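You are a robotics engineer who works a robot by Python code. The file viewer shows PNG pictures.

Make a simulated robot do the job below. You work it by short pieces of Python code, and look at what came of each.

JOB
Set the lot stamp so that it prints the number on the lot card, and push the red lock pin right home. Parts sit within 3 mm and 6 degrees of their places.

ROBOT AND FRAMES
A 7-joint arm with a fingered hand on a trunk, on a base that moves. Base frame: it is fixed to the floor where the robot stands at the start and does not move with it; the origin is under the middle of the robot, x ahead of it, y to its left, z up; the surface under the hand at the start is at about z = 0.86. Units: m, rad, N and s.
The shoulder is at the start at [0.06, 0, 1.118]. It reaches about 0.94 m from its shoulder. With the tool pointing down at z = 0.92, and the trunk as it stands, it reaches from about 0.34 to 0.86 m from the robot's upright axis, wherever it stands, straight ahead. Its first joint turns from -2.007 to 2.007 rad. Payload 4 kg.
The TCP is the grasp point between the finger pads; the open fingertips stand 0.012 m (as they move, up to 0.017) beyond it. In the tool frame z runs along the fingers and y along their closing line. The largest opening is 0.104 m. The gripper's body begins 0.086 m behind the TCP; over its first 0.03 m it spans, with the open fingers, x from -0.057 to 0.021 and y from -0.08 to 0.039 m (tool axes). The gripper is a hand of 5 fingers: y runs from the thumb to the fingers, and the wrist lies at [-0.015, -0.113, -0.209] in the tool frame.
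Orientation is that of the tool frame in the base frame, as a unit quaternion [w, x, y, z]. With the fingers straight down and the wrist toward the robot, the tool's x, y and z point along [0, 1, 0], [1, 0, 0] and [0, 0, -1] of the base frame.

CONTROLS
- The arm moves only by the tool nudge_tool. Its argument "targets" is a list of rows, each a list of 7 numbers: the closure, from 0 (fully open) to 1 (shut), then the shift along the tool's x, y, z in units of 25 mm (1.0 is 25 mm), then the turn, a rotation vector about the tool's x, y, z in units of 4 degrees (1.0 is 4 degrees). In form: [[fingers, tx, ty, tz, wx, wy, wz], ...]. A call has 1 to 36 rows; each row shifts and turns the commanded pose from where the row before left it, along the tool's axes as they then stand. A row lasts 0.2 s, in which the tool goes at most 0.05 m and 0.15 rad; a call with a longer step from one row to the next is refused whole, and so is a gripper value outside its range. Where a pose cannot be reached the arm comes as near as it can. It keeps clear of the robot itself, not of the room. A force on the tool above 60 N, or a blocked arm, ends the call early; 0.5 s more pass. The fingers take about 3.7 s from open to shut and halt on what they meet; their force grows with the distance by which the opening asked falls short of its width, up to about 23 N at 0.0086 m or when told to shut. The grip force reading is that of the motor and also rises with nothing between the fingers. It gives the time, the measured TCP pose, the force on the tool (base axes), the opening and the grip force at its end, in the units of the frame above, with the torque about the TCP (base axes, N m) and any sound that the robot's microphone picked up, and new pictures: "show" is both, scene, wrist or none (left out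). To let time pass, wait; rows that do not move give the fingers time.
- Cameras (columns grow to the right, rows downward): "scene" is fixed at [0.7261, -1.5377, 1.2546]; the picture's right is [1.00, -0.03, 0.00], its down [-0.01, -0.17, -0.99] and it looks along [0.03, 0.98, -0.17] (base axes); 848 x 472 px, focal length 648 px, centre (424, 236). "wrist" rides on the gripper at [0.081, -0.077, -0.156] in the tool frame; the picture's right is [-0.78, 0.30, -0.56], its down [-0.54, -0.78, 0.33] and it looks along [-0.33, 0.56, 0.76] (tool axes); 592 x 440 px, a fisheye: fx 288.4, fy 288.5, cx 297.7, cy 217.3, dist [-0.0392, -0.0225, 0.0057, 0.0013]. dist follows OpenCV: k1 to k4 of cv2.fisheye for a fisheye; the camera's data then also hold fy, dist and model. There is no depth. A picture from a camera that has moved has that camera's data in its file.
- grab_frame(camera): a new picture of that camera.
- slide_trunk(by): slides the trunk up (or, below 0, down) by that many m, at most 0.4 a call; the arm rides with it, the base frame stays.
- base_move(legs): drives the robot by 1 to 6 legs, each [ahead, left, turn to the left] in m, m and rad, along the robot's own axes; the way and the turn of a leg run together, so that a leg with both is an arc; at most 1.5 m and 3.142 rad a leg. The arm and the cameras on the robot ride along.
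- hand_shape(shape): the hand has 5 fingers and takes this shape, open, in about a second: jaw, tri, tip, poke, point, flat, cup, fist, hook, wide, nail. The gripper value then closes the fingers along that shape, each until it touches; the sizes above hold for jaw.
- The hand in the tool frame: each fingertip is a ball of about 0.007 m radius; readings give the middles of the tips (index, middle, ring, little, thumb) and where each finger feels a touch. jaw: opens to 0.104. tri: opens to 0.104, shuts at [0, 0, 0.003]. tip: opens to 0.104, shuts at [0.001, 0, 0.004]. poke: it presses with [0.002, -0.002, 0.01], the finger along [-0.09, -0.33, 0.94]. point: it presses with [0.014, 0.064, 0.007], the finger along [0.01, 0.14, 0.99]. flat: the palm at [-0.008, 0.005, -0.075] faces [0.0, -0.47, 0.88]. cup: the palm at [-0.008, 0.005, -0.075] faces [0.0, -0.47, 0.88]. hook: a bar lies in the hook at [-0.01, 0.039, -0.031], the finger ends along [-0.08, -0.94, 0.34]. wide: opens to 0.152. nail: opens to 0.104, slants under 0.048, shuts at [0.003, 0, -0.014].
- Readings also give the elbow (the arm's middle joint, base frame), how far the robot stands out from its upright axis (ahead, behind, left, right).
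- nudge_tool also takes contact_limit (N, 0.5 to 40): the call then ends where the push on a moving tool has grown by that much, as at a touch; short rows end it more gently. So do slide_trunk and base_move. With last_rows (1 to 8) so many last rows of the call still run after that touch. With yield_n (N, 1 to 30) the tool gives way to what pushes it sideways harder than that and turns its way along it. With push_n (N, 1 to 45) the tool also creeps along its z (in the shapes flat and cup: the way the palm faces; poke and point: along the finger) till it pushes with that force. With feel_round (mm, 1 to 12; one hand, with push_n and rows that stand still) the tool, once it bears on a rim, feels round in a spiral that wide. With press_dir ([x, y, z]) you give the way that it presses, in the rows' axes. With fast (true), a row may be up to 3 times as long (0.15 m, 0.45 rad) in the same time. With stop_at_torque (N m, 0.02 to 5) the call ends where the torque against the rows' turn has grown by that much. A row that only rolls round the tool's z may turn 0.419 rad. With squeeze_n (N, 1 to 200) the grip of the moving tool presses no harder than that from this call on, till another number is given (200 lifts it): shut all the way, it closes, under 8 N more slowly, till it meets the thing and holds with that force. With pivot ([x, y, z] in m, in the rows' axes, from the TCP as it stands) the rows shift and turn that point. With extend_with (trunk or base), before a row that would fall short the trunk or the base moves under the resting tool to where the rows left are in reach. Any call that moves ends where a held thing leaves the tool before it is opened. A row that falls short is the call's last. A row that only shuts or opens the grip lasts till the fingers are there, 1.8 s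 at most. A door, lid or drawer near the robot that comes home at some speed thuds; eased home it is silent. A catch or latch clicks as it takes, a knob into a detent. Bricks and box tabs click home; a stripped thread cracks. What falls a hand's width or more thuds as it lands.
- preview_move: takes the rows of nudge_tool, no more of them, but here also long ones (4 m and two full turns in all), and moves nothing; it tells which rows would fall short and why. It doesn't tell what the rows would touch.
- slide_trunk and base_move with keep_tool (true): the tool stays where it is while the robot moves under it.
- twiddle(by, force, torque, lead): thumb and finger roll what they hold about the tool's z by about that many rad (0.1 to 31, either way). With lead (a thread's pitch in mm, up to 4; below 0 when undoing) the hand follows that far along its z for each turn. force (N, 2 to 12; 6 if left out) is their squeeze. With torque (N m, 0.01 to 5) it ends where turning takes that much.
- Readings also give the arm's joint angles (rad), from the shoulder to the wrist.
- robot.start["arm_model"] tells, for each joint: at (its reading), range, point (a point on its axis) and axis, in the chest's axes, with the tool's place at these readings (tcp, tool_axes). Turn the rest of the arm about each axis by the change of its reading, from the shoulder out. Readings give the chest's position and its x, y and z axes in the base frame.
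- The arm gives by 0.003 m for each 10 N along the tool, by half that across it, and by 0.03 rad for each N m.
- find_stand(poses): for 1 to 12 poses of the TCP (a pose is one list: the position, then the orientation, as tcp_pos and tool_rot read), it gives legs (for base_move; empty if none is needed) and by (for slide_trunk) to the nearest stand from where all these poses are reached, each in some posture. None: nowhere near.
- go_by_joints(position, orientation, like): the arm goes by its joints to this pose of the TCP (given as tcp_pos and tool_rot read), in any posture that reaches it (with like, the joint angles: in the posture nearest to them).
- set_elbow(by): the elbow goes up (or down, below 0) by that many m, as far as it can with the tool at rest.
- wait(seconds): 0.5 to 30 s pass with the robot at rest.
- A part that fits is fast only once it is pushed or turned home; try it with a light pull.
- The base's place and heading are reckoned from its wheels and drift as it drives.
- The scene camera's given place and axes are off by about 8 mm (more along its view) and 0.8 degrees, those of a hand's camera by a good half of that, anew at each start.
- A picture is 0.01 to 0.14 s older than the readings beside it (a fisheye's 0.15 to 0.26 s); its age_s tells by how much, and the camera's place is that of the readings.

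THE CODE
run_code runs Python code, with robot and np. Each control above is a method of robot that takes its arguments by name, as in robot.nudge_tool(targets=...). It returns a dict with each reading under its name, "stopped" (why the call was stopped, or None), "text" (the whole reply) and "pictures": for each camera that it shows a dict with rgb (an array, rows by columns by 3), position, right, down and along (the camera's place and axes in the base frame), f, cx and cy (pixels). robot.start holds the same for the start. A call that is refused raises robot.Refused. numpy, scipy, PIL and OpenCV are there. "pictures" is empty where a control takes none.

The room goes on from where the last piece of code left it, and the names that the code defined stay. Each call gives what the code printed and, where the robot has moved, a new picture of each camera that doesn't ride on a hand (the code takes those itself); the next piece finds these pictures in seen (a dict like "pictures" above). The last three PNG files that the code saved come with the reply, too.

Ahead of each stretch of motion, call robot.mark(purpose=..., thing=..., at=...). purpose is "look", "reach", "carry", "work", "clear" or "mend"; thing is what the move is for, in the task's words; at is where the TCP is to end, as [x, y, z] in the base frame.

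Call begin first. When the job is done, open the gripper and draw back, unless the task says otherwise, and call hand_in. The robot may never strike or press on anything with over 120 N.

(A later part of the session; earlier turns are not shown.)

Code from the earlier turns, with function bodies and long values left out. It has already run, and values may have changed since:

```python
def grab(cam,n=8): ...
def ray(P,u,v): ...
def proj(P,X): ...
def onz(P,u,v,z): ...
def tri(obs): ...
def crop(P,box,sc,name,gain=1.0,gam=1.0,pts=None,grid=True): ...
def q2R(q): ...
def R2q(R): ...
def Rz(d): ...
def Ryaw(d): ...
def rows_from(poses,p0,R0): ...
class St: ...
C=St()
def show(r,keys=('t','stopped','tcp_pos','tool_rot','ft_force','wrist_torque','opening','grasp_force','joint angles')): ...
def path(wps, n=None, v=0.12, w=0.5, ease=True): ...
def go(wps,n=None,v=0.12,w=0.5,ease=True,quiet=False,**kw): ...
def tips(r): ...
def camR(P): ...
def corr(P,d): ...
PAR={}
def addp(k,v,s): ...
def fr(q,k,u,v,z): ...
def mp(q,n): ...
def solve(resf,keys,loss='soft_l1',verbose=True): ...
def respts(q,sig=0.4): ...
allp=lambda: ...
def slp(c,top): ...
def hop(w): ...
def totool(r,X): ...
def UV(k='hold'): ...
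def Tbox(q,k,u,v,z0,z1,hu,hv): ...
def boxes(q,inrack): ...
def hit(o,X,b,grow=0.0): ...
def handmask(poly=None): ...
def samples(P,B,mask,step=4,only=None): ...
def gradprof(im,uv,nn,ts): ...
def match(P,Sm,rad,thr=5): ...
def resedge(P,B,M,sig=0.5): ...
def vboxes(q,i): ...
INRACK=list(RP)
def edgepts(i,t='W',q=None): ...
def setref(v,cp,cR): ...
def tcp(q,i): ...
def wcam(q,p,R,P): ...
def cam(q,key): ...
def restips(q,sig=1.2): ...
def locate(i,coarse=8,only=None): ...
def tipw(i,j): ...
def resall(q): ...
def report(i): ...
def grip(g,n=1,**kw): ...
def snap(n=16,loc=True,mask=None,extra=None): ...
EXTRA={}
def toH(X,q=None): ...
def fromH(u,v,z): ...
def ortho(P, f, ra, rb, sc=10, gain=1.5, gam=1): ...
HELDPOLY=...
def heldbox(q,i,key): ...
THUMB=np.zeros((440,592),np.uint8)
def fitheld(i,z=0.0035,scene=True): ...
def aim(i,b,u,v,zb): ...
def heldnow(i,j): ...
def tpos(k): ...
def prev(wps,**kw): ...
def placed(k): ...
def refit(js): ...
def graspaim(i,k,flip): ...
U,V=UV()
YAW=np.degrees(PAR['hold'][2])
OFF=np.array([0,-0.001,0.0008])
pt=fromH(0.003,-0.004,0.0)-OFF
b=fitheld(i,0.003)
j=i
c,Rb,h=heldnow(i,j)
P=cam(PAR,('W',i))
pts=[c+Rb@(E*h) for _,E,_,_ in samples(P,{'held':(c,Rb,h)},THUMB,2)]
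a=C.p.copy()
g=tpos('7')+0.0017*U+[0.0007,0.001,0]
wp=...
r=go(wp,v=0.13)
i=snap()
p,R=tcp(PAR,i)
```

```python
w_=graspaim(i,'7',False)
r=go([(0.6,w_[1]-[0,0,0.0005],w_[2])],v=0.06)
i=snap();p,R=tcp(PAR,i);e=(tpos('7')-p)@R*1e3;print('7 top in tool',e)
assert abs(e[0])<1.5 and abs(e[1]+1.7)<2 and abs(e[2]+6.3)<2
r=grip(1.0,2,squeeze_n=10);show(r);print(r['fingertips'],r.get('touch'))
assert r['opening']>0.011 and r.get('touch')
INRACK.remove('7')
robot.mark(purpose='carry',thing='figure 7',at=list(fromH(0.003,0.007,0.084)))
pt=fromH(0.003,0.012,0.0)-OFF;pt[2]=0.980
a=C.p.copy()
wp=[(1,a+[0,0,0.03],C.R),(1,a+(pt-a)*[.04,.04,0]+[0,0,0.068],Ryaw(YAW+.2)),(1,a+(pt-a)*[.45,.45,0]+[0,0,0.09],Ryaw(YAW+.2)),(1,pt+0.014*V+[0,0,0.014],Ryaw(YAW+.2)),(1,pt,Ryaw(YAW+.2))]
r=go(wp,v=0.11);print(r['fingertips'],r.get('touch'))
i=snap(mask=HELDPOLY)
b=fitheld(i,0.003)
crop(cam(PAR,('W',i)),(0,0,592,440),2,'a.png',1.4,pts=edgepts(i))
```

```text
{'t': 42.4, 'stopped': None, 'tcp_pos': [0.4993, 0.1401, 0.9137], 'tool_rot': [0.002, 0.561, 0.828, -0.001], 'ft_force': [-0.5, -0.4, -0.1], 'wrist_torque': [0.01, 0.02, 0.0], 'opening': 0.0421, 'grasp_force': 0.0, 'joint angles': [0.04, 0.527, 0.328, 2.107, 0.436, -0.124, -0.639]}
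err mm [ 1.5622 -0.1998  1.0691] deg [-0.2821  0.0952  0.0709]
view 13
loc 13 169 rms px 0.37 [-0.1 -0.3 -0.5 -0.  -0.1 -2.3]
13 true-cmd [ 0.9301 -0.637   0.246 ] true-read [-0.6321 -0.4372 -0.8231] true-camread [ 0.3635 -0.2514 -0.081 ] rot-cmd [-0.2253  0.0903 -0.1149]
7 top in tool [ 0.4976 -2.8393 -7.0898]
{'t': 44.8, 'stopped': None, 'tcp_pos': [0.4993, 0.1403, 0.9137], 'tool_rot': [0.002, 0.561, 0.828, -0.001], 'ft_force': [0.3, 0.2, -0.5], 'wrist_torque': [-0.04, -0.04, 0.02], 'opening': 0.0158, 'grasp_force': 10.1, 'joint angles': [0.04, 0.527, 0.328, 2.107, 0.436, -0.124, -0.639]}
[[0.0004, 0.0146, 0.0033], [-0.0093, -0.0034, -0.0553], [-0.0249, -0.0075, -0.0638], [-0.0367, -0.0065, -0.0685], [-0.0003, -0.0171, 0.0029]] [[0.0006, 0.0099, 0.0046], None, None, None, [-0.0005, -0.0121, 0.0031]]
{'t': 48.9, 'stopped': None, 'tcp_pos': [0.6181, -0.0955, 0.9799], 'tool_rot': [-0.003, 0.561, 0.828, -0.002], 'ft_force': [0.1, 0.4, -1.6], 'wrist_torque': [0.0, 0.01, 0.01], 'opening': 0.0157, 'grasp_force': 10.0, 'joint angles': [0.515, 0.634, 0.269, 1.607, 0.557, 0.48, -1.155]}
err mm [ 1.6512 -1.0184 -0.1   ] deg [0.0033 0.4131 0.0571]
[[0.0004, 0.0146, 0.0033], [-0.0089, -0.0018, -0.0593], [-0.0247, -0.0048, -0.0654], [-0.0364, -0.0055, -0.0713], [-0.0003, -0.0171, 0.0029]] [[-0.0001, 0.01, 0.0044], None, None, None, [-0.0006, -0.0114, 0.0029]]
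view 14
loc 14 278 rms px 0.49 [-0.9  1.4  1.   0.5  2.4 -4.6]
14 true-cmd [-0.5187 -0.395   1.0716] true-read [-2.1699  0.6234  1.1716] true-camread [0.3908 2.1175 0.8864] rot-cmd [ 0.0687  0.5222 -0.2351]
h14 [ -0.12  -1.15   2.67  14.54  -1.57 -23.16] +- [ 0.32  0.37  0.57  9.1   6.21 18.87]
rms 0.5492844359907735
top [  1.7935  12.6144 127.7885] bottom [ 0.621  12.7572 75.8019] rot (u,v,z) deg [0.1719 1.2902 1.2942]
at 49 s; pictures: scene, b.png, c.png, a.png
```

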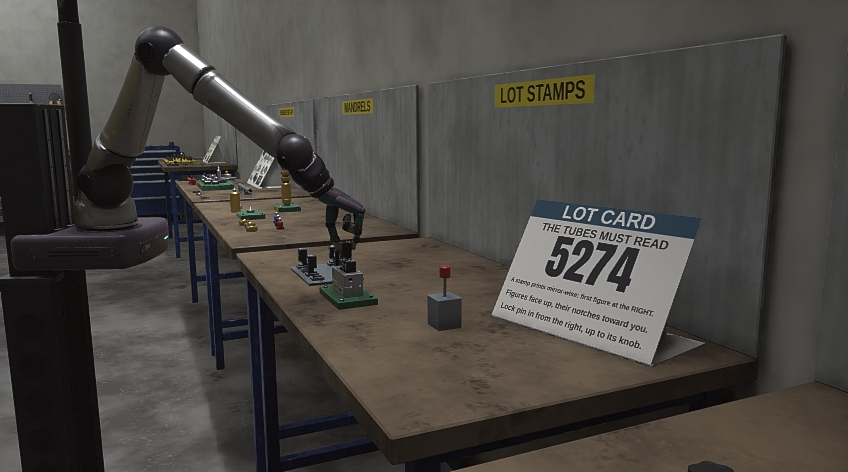

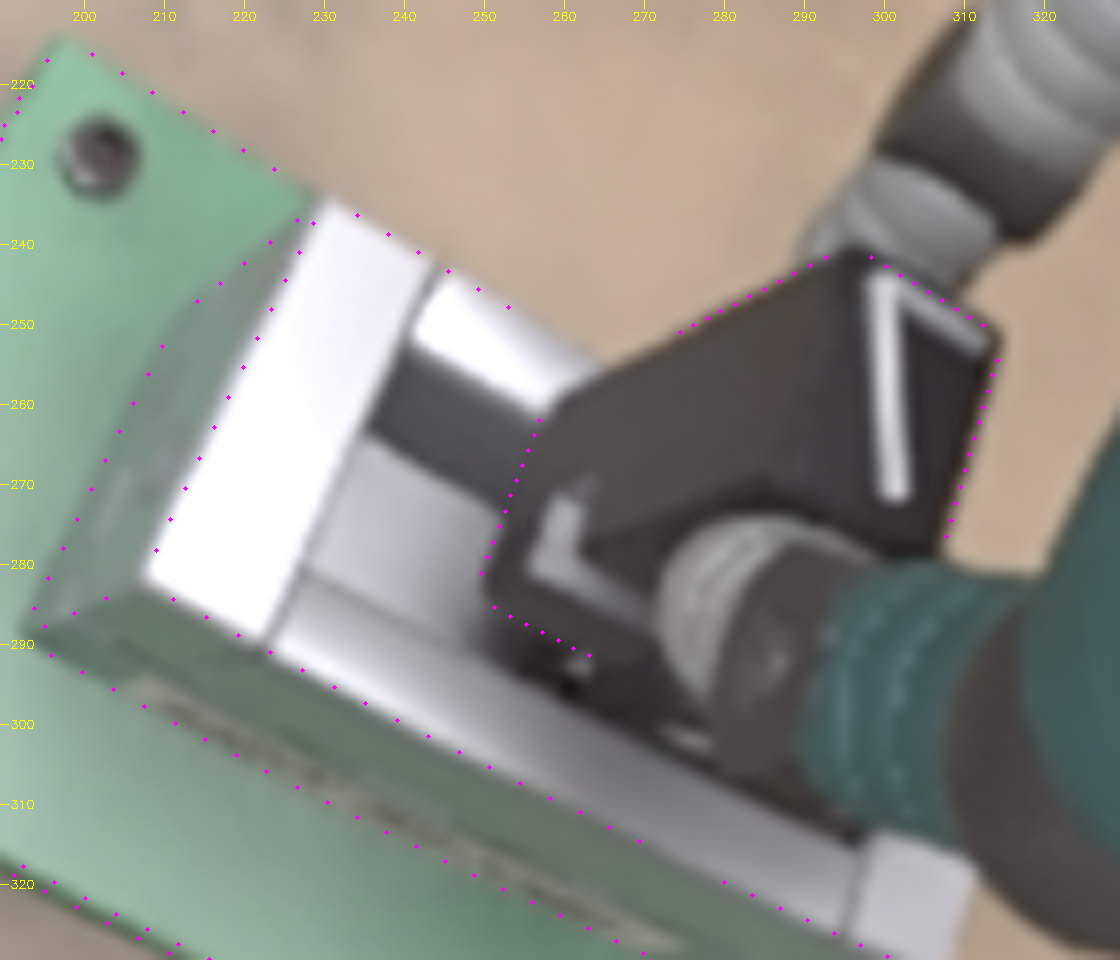

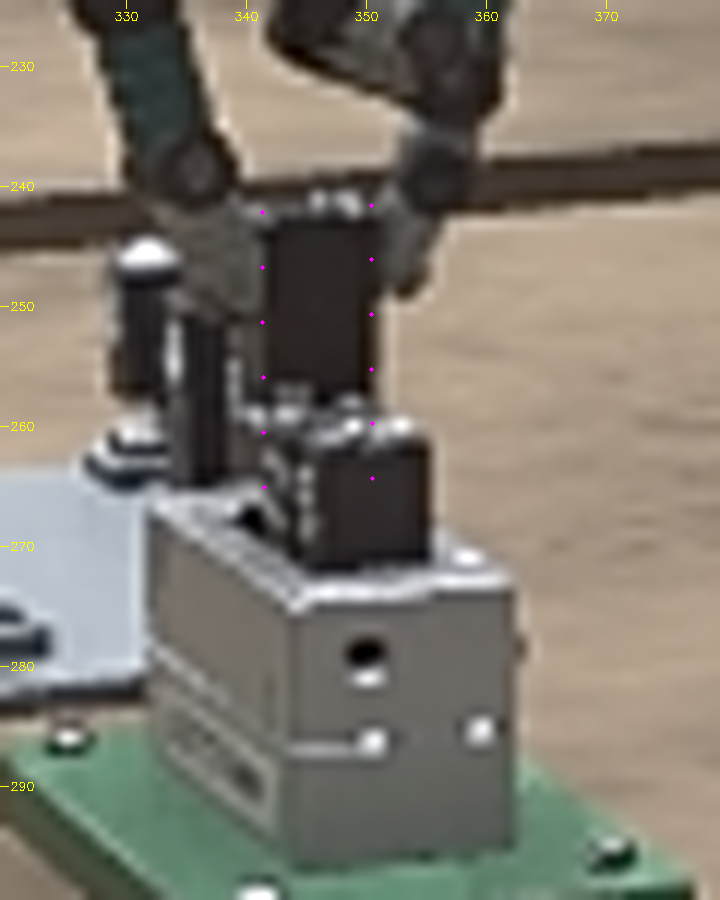

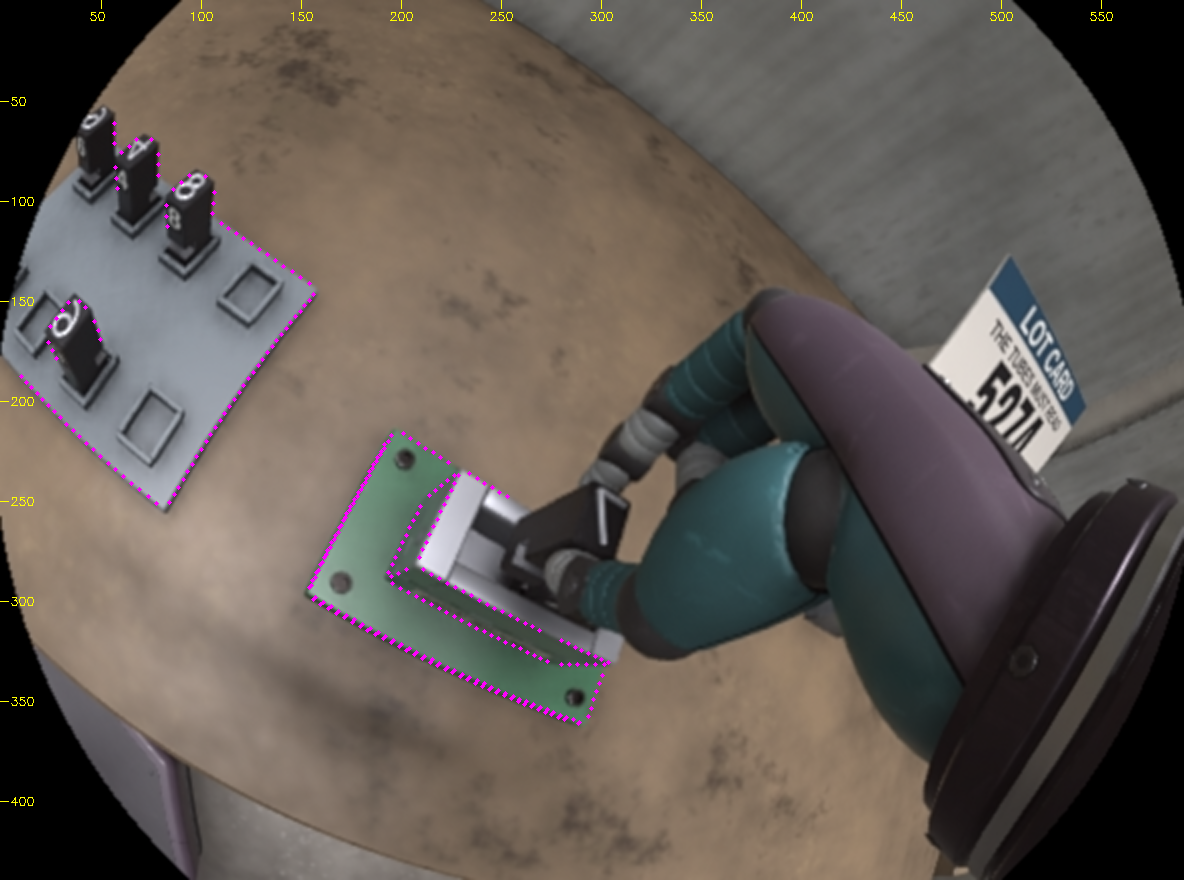

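```python
j=i
r=go([aim(j,b,-.1,10,67),aim(j,b,-.1,8.7,58),aim(j,b,-.1,5.7,43),aim(j,b,-.1,5.7,39)],v=0.025,contact_limit=4);print(r['fingertips'],r.get('touch'))
i=snap(mask=HELDPOLY)
c,Rb,h=heldnow(i,j)
P=cam(PAR,('W',i));pts=[c+Rb@(E*h) for _,E,_,_ in samples(P,{'held':(c,Rb,h)},THUMB,2)]
crop(P,(190,190,340,330),8,'b.png',1.6,0.8,pts=edgepts(i)+pts)
crop(cam(PAR,('S',i)),(320,225,380,300),12,'c.png',1.6,0.8)
```

```text
{'t': 51.7, 'stopped': "stopped in row 10: the force on the tool changed by as much as was asked; the commanded pose now lies on the row's line, as far along as the tool got", 'tcp_pos': [0.6176, -0.1006, 0.9461], 'tool_rot': [0.006, 0.571, 0.821, 0.008], 'ft_force': [-2.1, 2.9, -2.2], 'wrist_torque': [0.02, 0.0, 0.01], 'opening': 0.0157, 'grasp_force': 9.7, 'joint angles': [0.583, 0.709, 0.342, 1.637, 0.604, 0.37, -1.248]}
err mm [0. 0. 0.] deg [0. 0. 0.]
[[-0.0001, 0.0141, 0.0048], [-0.0089, -0.0018, -0.0593], [-0.0247, -0.0048, -0.0654], [-0.0364, -0.0055, -0.0713], [-0.0003, -0.0171, 0.0029]] [[-0.0006, 0.01, 0.0041], None, None, None, [-0.0002, -0.0117, 0.0026]]
view 15
loc 15 263 rms px 0.45 [ 0.   0.5 -0.9  1.1  0.6 -1.5]
15 true-cmd [-0.3724 -0.5083 -1.8399] true-read [-0.3724 -0.5083 -1.8399] true-camread [0.443  1.5261 0.1151] rot-cmd [ 0.1111  0.0549 -0.1021]
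top [ 0.5107  6.3876 90.9483] bottom [ 0.7828  6.3661 38.949 ]
at 52 s; pictures: scene, b.png, c.png
```

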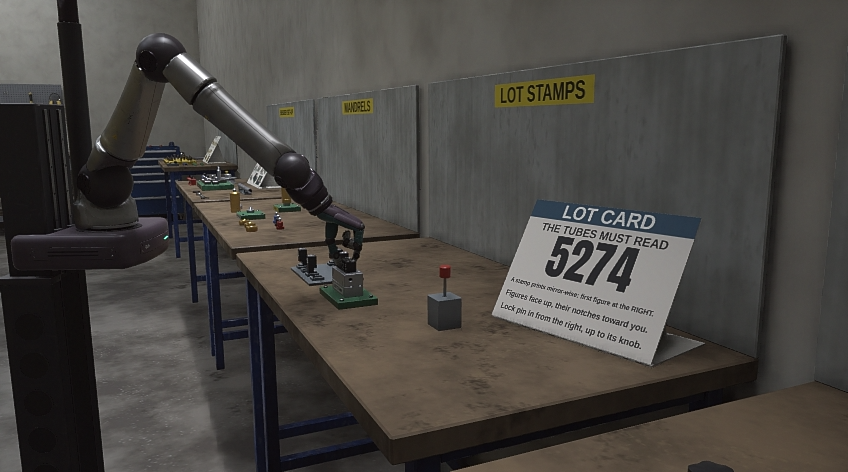

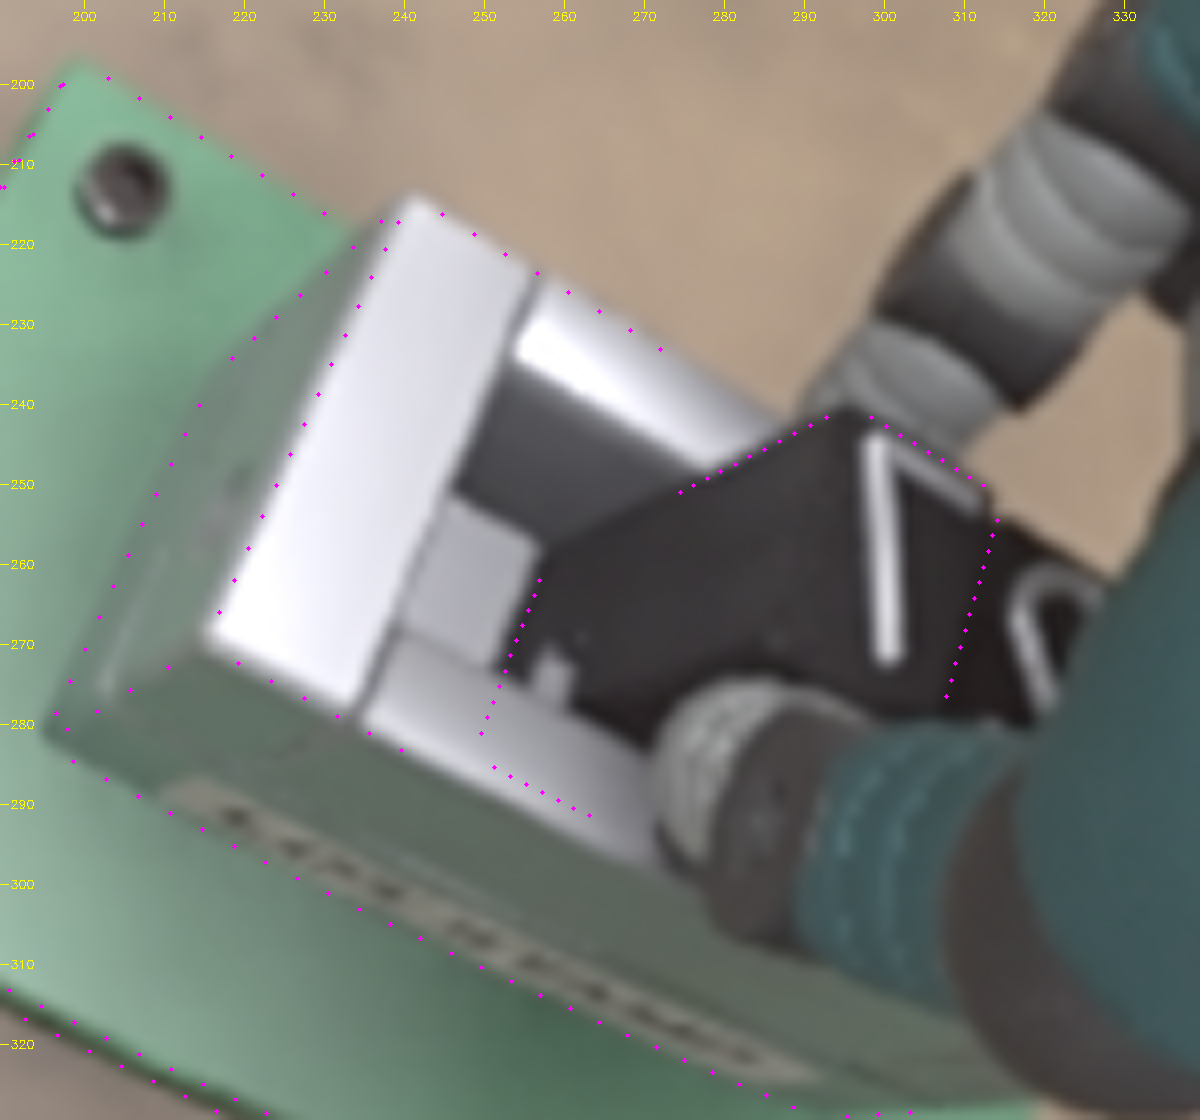

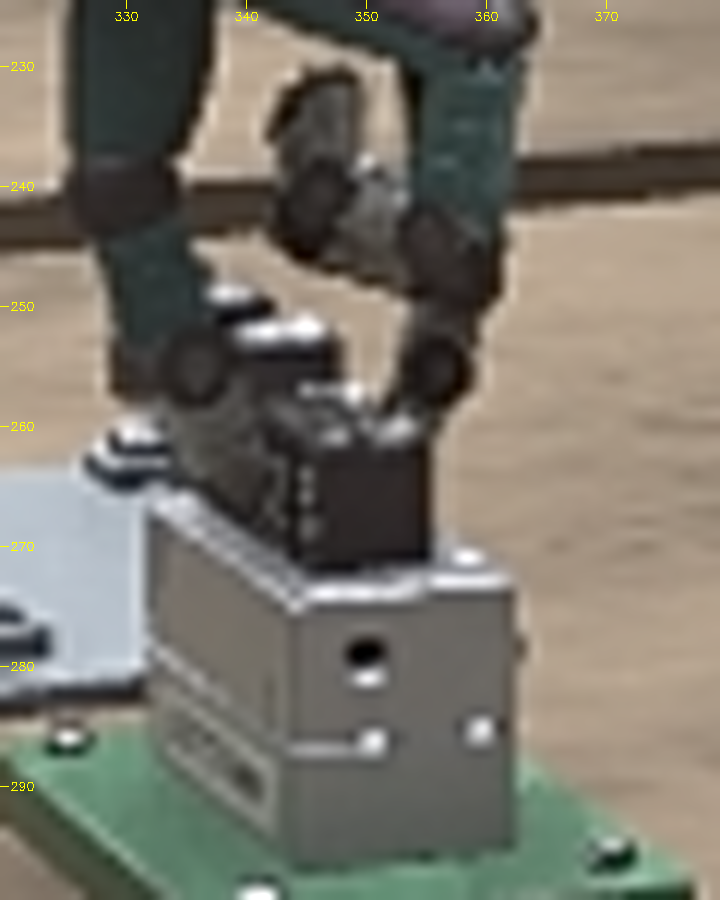

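```python
_,C.p,C.R=aim(j,b,-.1,5.7,39.5);print(C.p)
t=tpos('4');print(t)
a=C.p.copy();g4=t-0.0017*U-[0.0007,-0.001,0];g4[2]=0.944
wp=[(0.6,a+[0,0,0.035],C.R),(0.6,a+(g4-a)*0.3+[-0.01,0,0.06],Ryaw(YAW-60)),(0.6,g4+[0,-0.015,0.03],Ryaw(YAW-168)),(0.6,g4,Ryaw(YAW-180.3))]
prev(wp,v=0.12,w=0.65)
prev(wp+[(0.6,g4-[0,0,0.034],Ryaw(YAW-180.3))],v=0.12,w=0.65)
```

```text
[ 0.6174 -0.1016  0.9437]
[0.5756 0.1704 0.92  ]
28 every row is in reach
fingertips at the last pose, as now bent (base frame): [[0.56, 0.165, 0.942], [0.572, 0.179, 1.005], [0.569, 0.195, 1.011], [0.565, 0.207, 1.017], [0.589, 0.176, 0.943]]
29 every row is in reach
fingertips at the last pose, as now bent (base frame): [[0.56, 0.165, 0.908], [0.572, 0.179, 0.971], [0.569, 0.195, 0.977], [0.565, 0.206, 0.983], [0.589, 0.176, 0.909]]
at 52 s; pictures: scene
```

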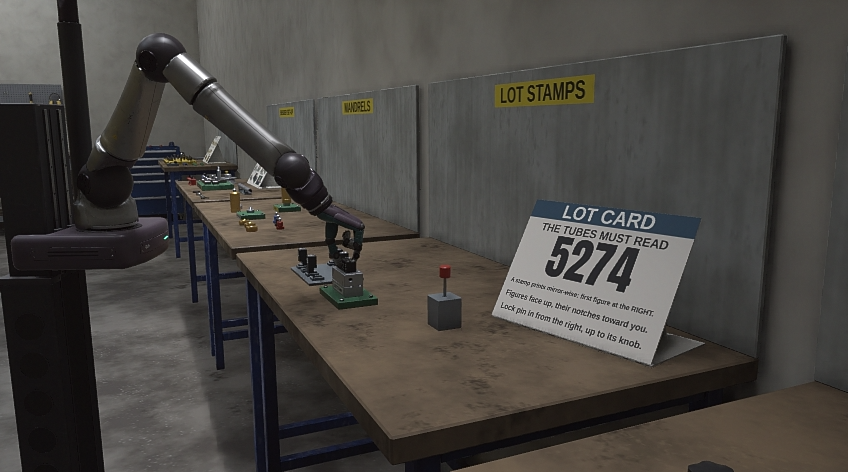

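```python
robot.mark(purpose='clear',thing='figure 7',at=list(a+[0,0,0.035]))
r=grip(0.6);print(r['opening'],r['fingertips'],r.get('touch'))
assert r['opening']>0.032
addp('p7',[0,.0064,.0395,0],np.array([.001,.001,.001,.02]));EXTRA['P7']=placed('7')
robot.mark(purpose='reach',thing='figure 4',at=[g4[0],g4[1],0.914])
r=go(wp,v=0.12,w=0.65);print(r['text'])
i=snap();p,R=tcp(PAR,i);print('4 top in tool',(tpos('4')-p)@R*1e3)
crop(cam(PAR,('W',i)),(0,0,592,440),2,'a.png',1.4,pts=edgepts(i))
crop(cam(PAR,('S',i)),(280,215,380,305),10,'c.png',1.6,0.8)
```

```text
0.0411 [[0.0, 0.0282, 0.0039], [-0.0086, -0.0039, -0.0466], [-0.0251, -0.0072, -0.0565], [-0.0367, -0.0072, -0.0629], [-0.0005, -0.0293, 0.0034]] None
{'t': 59.3, 'stopped': None, 'tcp_pos': [0.5738, 0.1706, 0.9461], 'tool_rot': [0.002, 0.826, -0.564, -0.001], 'ft_force': [-0.3, -1.0, -0.3], 'wrist_torque': [-0.03, 0.02, 0.02], 'opening': 0.0411, 'grasp_force': 0.0, 'joint angles': [-0.634, 1.276, -0.89, 0.73, 0.661, 2.007, 2.824]}
err mm [ 0.4347 -0.2241  2.1   ] deg [-0.1243  0.224   0.144 ]
t: 59.3
tcp_pos: [0.5738, 0.1706, 0.9461]
tool_rot: [0.002, 0.826, -0.564, -0.001]
ft_force: [-0.3, -1.0, -0.3]
wrist_torque: [-0.03, 0.02, 0.02]
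opening: 0.0411
grasp_force: 0.0
shape: tip
fingertips: [[0.0, 0.0282, 0.0039], [-0.0086, -0.0039, -0.0466], [-0.0253, -0.0083, -0.0554], [-0.0359, -0.0082, -0.0611], [-0.0005, -0.0293, 0.0034]]
joint angles: [-0.634, 1.276, -0.89, 0.73, 0.661, 2.007, 2.824]
elbow: [0.331, 0.1972, 1.2217]
joints allow a turn about the tool's z of: [0.175, -6.283]
trunk travel left (down, up): [-0.699, 0.291]
robot x, y, heading: [0.0017, -0.0001, -0.004]
stands out: [0.733, 0.276, 0.281, 0.276]
chest position: [0.0032, 0.0031, 1.1188]
chest axes: [[1.0, 0.0, -0.0021], [0.0, 1.0, -0.0017], [0.0021, 0.0017, 1.0]]
view 16
loc 16 254 rms px 0.30 [-0.6 -1.5  1.   0.6  4.   7. ]
16 true-cmd [ 0.1989 -0.9866  3.1024] true-read [-0.2358 -0.7625  1.0024] true-camread [-1.0039 -2.2442  0.9213] rot-cmd [-0.194   0.4969  0.4747]
4 top in tool [ 0.2033 -2.4133 27.1192]
at 59 s; pictures: scene, a.png, c.png
```

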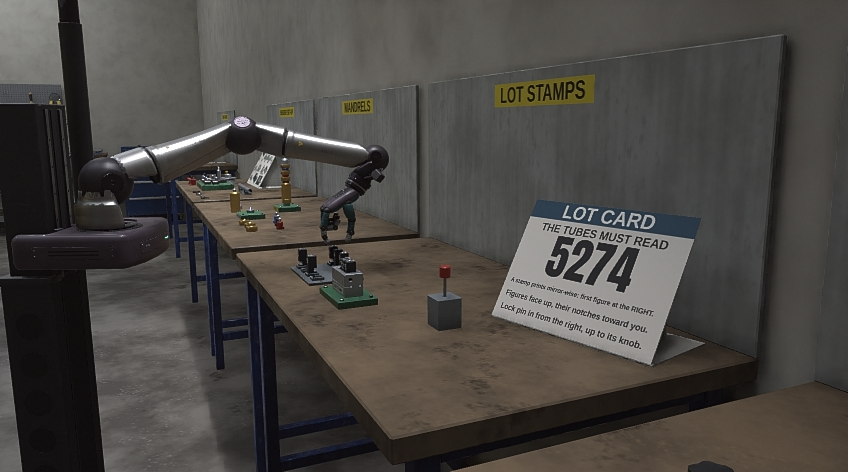

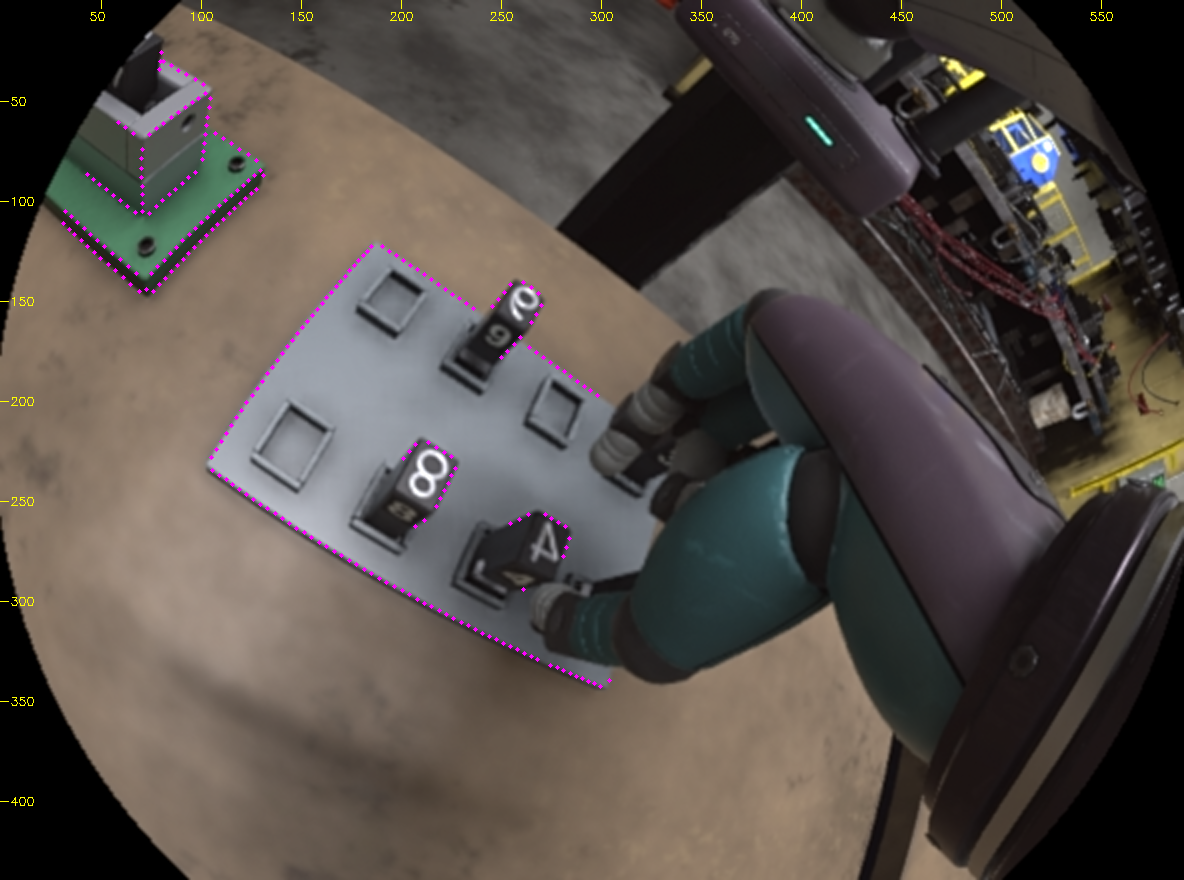

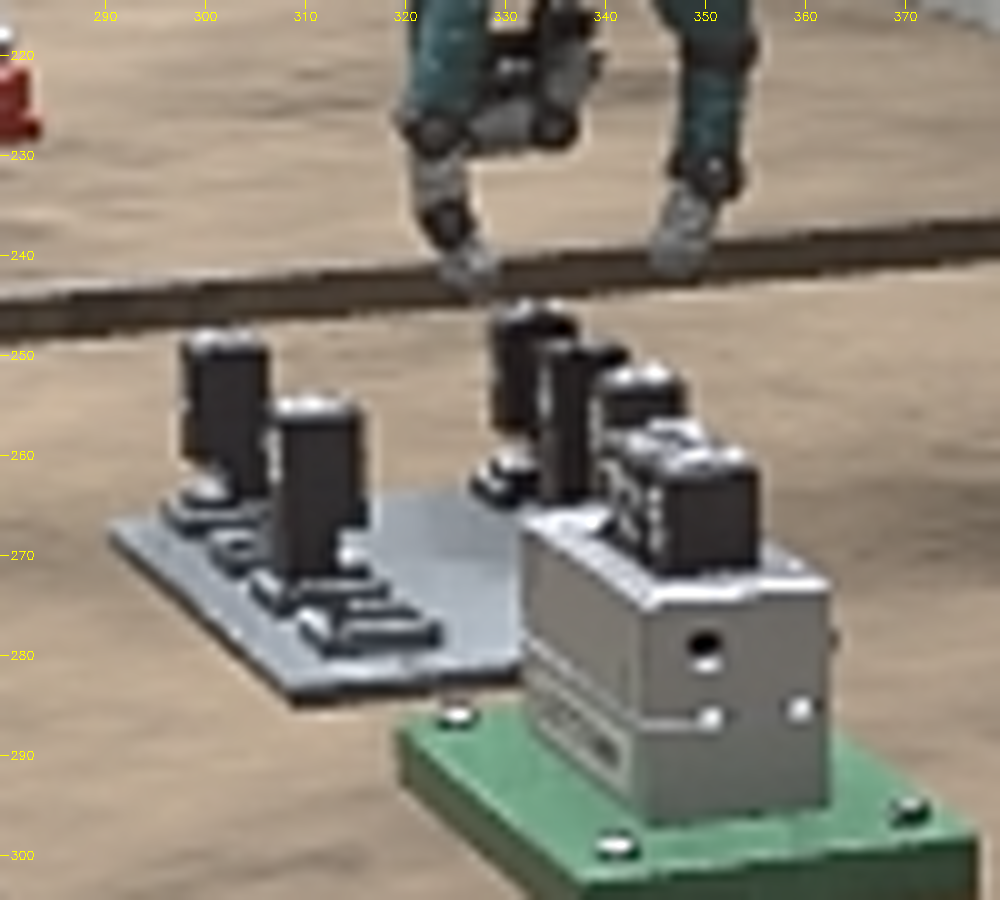

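```python
w_=graspaim(i,'4',True)
r=go([(0.6,w_[1]+[0,0,0.0005],w_[2])],v=0.06)
i=snap();p,R=tcp(PAR,i);e=(tpos('4')-p)@R*1e3;print('4 top in tool',e)
assert abs(e[0])<1.5 and abs(e[1]+1.7)<2 and abs(e[2]+6.3)<2.2
r=grip(1.0,2,squeeze_n=10);show(r);print(r['fingertips'],r.get('touch'))
assert r['opening']>0.011 and r.get('touch')
INRACK.remove('4')
pt=fromH(0.002,0.029,0.0)-OFF;pt[2]=0.980
a=C.p.copy()
wp=[(1,a+[0,0,0.022],C.R),(1,a+(pt-a)*[.015,.015,0]+[-.003,0,0.068],Ryaw(YAW-155)),(1,a+(pt-a)*[.45,.45,0]+[-.01,0,0.095],Ryaw(YAW-80)),(1,pt+0.014*V+[0,0,0.02],Ryaw(YAW-2)),(1,pt,Ryaw(YAW-.3))]
prev(wp,v=0.1,w=0.6)
```

```text
{'t': 60.8, 'stopped': None, 'tcp_pos': [0.5728, 0.1707, 0.9148], 'tool_rot': [-0.003, 0.826, -0.564, 0.0], 'ft_force': [-0.4, 0.2, -0.3], 'wrist_torque': [-0.01, 0.03, -0.02], 'opening': 0.0411, 'grasp_force': 0.1, 'joint angles': [-0.637, 1.311, -0.873, 0.757, 0.675, 1.941, 2.82]}
err mm [-1.1775  0.1702  3.7405] deg [0.0872 0.3016 0.2488]
view 17
loc 17 239 rms px 0.36 [-0.1 -1.1 -1.4  2.   0.9 -0.4]
17 true-cmd [-1.1299 -0.1176  1.7922] true-read [ 0.0476 -0.2879 -1.9484] true-camread [-0.2419 -1.8752 -0.7758] rot-cmd [0.1411 0.3989 0.165 ]
4 top in tool [ 0.9479 -2.6478 -7.1052]
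{'t': 62.9, 'stopped': None, 'tcp_pos': [0.5731, 0.1706, 0.9145], 'tool_rot': [-0.003, 0.826, -0.564, 0.0], 'ft_force': [-0.4, 0.2, 0.5], 'wrist_torque': [0.0, -0.01, 0.02], 'opening': 0.0163, 'grasp_force': 10.2, 'joint angles': [-0.637, 1.311, -0.871, 0.756, 0.675, 1.941, 2.822]}
[[-0.0004, 0.0146, 0.0041], [-0.0082, -0.0033, -0.0549], [-0.0238, -0.008, -0.0626], [-0.0359, -0.0084, -0.0676], [0.0002, -0.0172, 0.0029]] [[0.0, 0.0105, 0.0037], None, None, None, [0.0004, -0.012, 0.0028]]
31 every row is in reach
fingertips at the last pose, as now bent (base frame): [[0.623, -0.074, 0.978], [0.609, -0.088, 1.037], [0.61, -0.105, 1.045], [0.615, -0.116, 1.05], [0.593, -0.086, 0.979]]
at 63 s; pictures: scene
```

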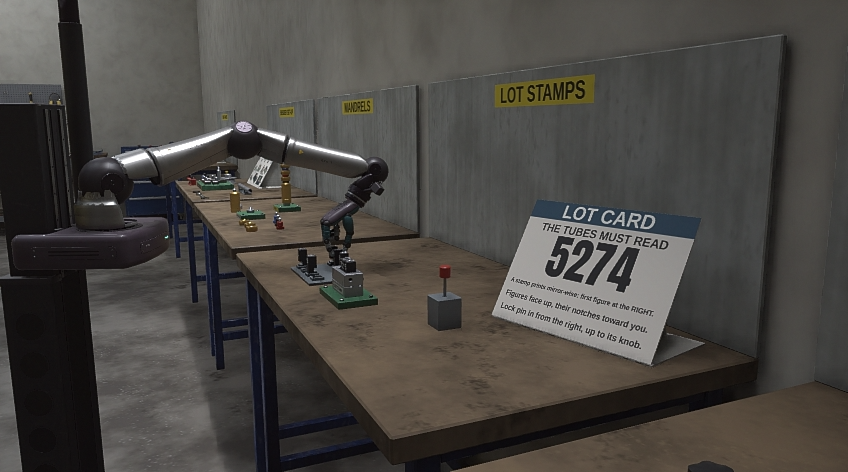

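```python
robot.mark(purpose='carry',thing='figure 4',at=list(fromH(0.002,0.0237,0.084)))
r=go(wp,v=0.1,w=0.6);print(r['fingertips'],r.get('touch'))
i=snap(mask=HELDPOLY)
b=fitheld(i,0.003)
crop(cam(PAR,('W',i)),(0,0,592,440),2,'a.png',1.4,pts=edgepts(i))
```

```text
{'t': 69.7, 'stopped': None, 'tcp_pos': [0.6097, -0.0801, 0.9827], 'tool_rot': [-0.001, 0.563, 0.826, 0.0], 'ft_force': [0.8, 0.3, -1.5], 'wrist_torque': [0.04, 0.01, -0.01], 'opening': 0.0163, 'grasp_force': 10.1, 'joint angles': [0.723, 0.66, 0.59, 1.655, 0.129, 0.4, -0.808]}
err mm [ 0.4134 -1.0683  2.7   ] deg [0.0648 0.0946 0.2386]
[[-0.0004, 0.0146, 0.0041], [-0.0079, -0.0019, -0.0599], [-0.0251, -0.0053, -0.0656], [-0.0368, -0.0043, -0.0711], [0.0002, -0.0172, 0.0029]] [[-0.0004, 0.0101, 0.0039], None, None, None, [-0.0004, -0.013, 0.0024]]
view 18
loc 18 252 rms px 0.38 [-0.4 -0.8 -0.9 -3.  -0.  -4.8]
18 true-cmd [-0.3129 -1.7813  2.3594] true-read [-0.7263 -0.7129 -0.3406] true-camread [-0.166  -0.9037 -1.4741] rot-cmd [-0.1276  0.0715 -0.0503]
h18 [ 0.97 -0.8   2.88 16.61  9.18  8.44] +- [ 0.31  0.37  0.57  7.89  5.49 16.54]
rms 0.3714684760766069
top [  0.804   29.2838 128.8582] bottom [-0.1573 29.6862 76.8686] rot (u,v,z) deg [ 0.4357  1.0625 -0.8352]
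at 70 s; pictures: scene, b.png, c.png, a.png
```

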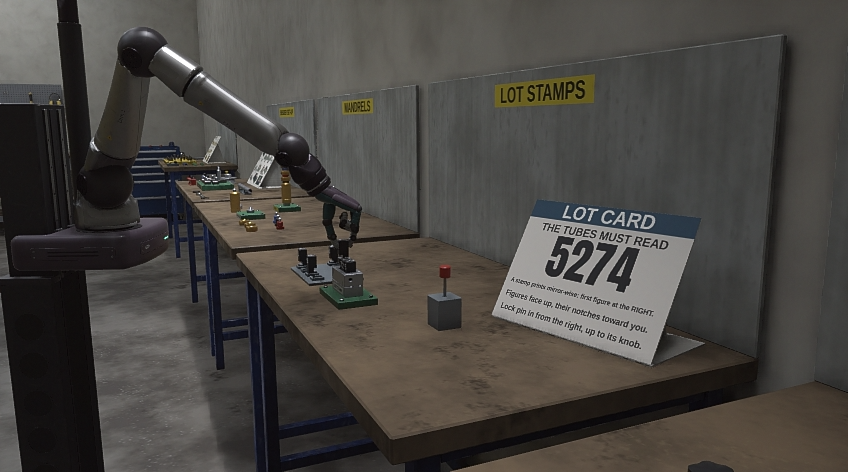

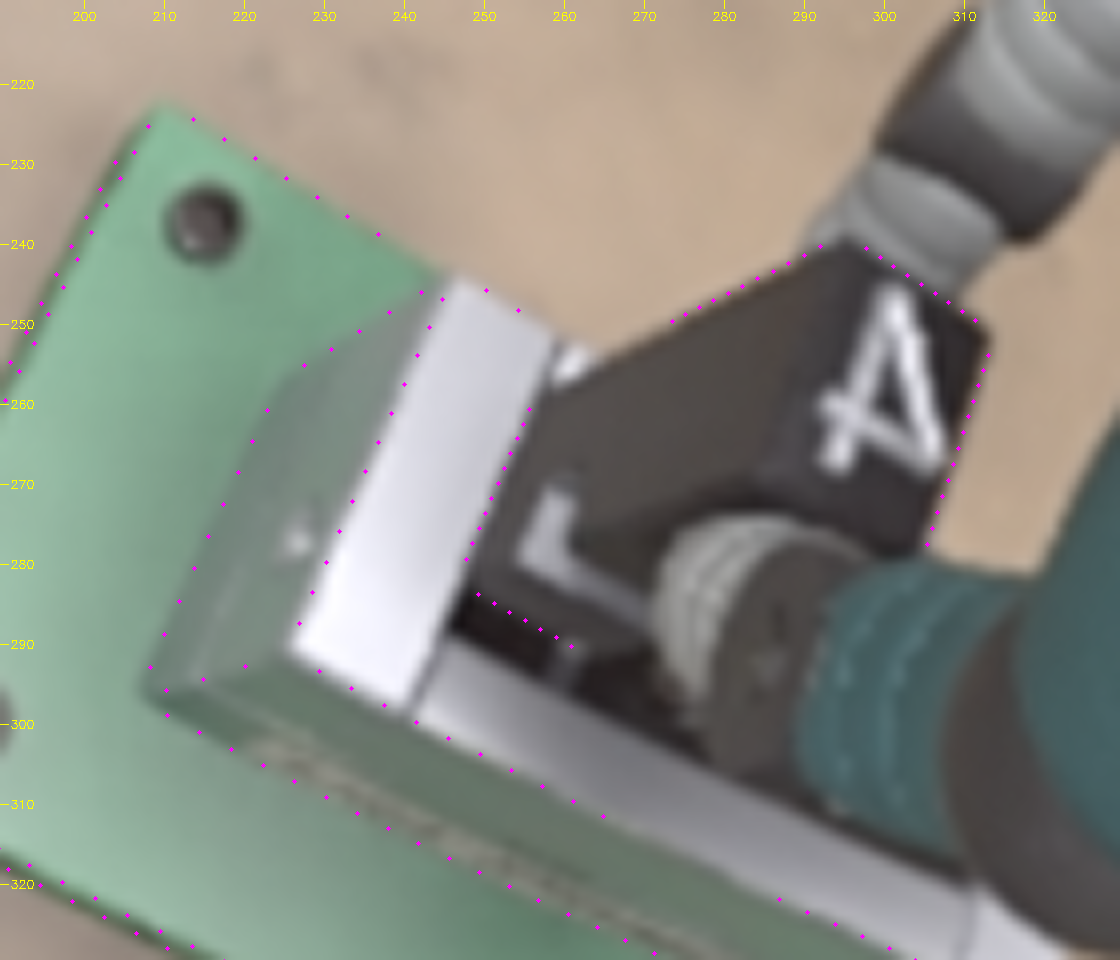

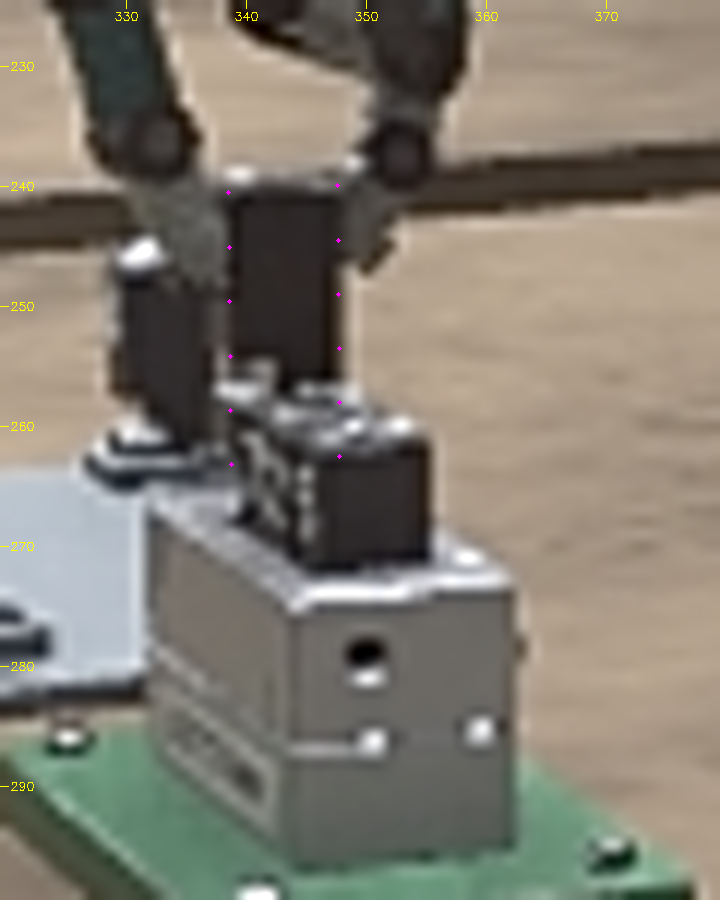

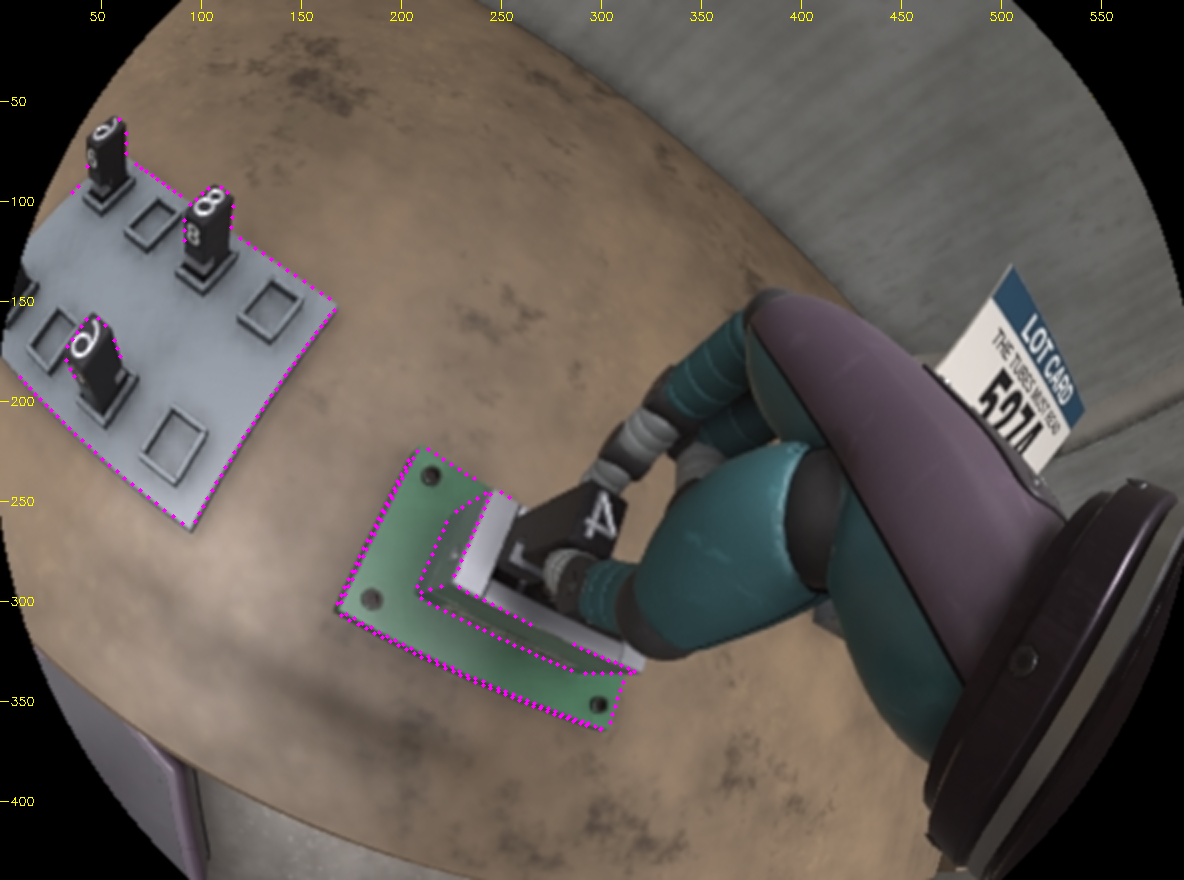

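```python
j=i
r=go([aim(j,b,-.1,23.4,71),aim(j,b,-.1,23.0,62),aim(j,b,-.1,23.3,45),aim(j,b,-.1,23.3,39)],v=0.022,contact_limit=4);print(r['fingertips'],r.get('touch'))
i=snap(mask=HELDPOLY)
c,Rb,h=heldnow(i,j)
P=cam(PAR,('W',i));pts=[c+Rb@(E*h) for _,E,_,_ in samples(P,{'held':(c,Rb,h)},THUMB,2)]
crop(P,(190,190,340,330),8,'b.png',1.6,0.8,pts=edgepts(i)+pts)
crop(cam(PAR,('S',i)),(320,225,380,300),12,'c.png',1.6,0.8)
```

```text
{'t': 71.3, 'stopped': "stopped in row 5: the force on the tool changed by as much as was asked; the commanded pose now lies on the row's line, as far along as the tool got", 'tcp_pos': [0.6101, -0.0858, 0.9752], 'tool_rot': [0.006, 0.561, 0.828, 0.004], 'ft_force': [-0.8, -0.4, -0.8], 'wrist_torque': [0.0, 0.03, 0.04], 'opening': 0.0163, 'grasp_force': 10.1, 'joint angles': [0.749, 0.684, 0.611, 1.658, 0.129, 0.377, -0.843]}
err mm [0. 0. 0.] deg [0. 0. 0.]
[[-0.0004, 0.0146, 0.0041], [-0.0079, -0.0019, -0.0599], [-0.0251, -0.0053, -0.0656], [-0.0368, -0.0043, -0.0711], [0.0002, -0.0172, 0.0029]] [[0.0005, 0.0107, 0.004], None, None, None, [0.0, -0.0114, 0.0033]]
view 19
loc 19 241 rms px 0.41 [ 0.2  0.1  0.1 -1.5 -1.2 -2.1]
19 true-cmd [ 0.1535 -0.5878  0.2523] true-read [ 0.1535 -0.5878  0.2523] true-camread [ 0.2949  0.7522 -0.0382] rot-cmd [-0.0784 -0.0742 -0.1203]
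top [ -0.1705  23.6618 121.9352] bottom [-0.3017 23.7683 69.9355]
at 71 s; pictures: scene, b.png, c.png
```

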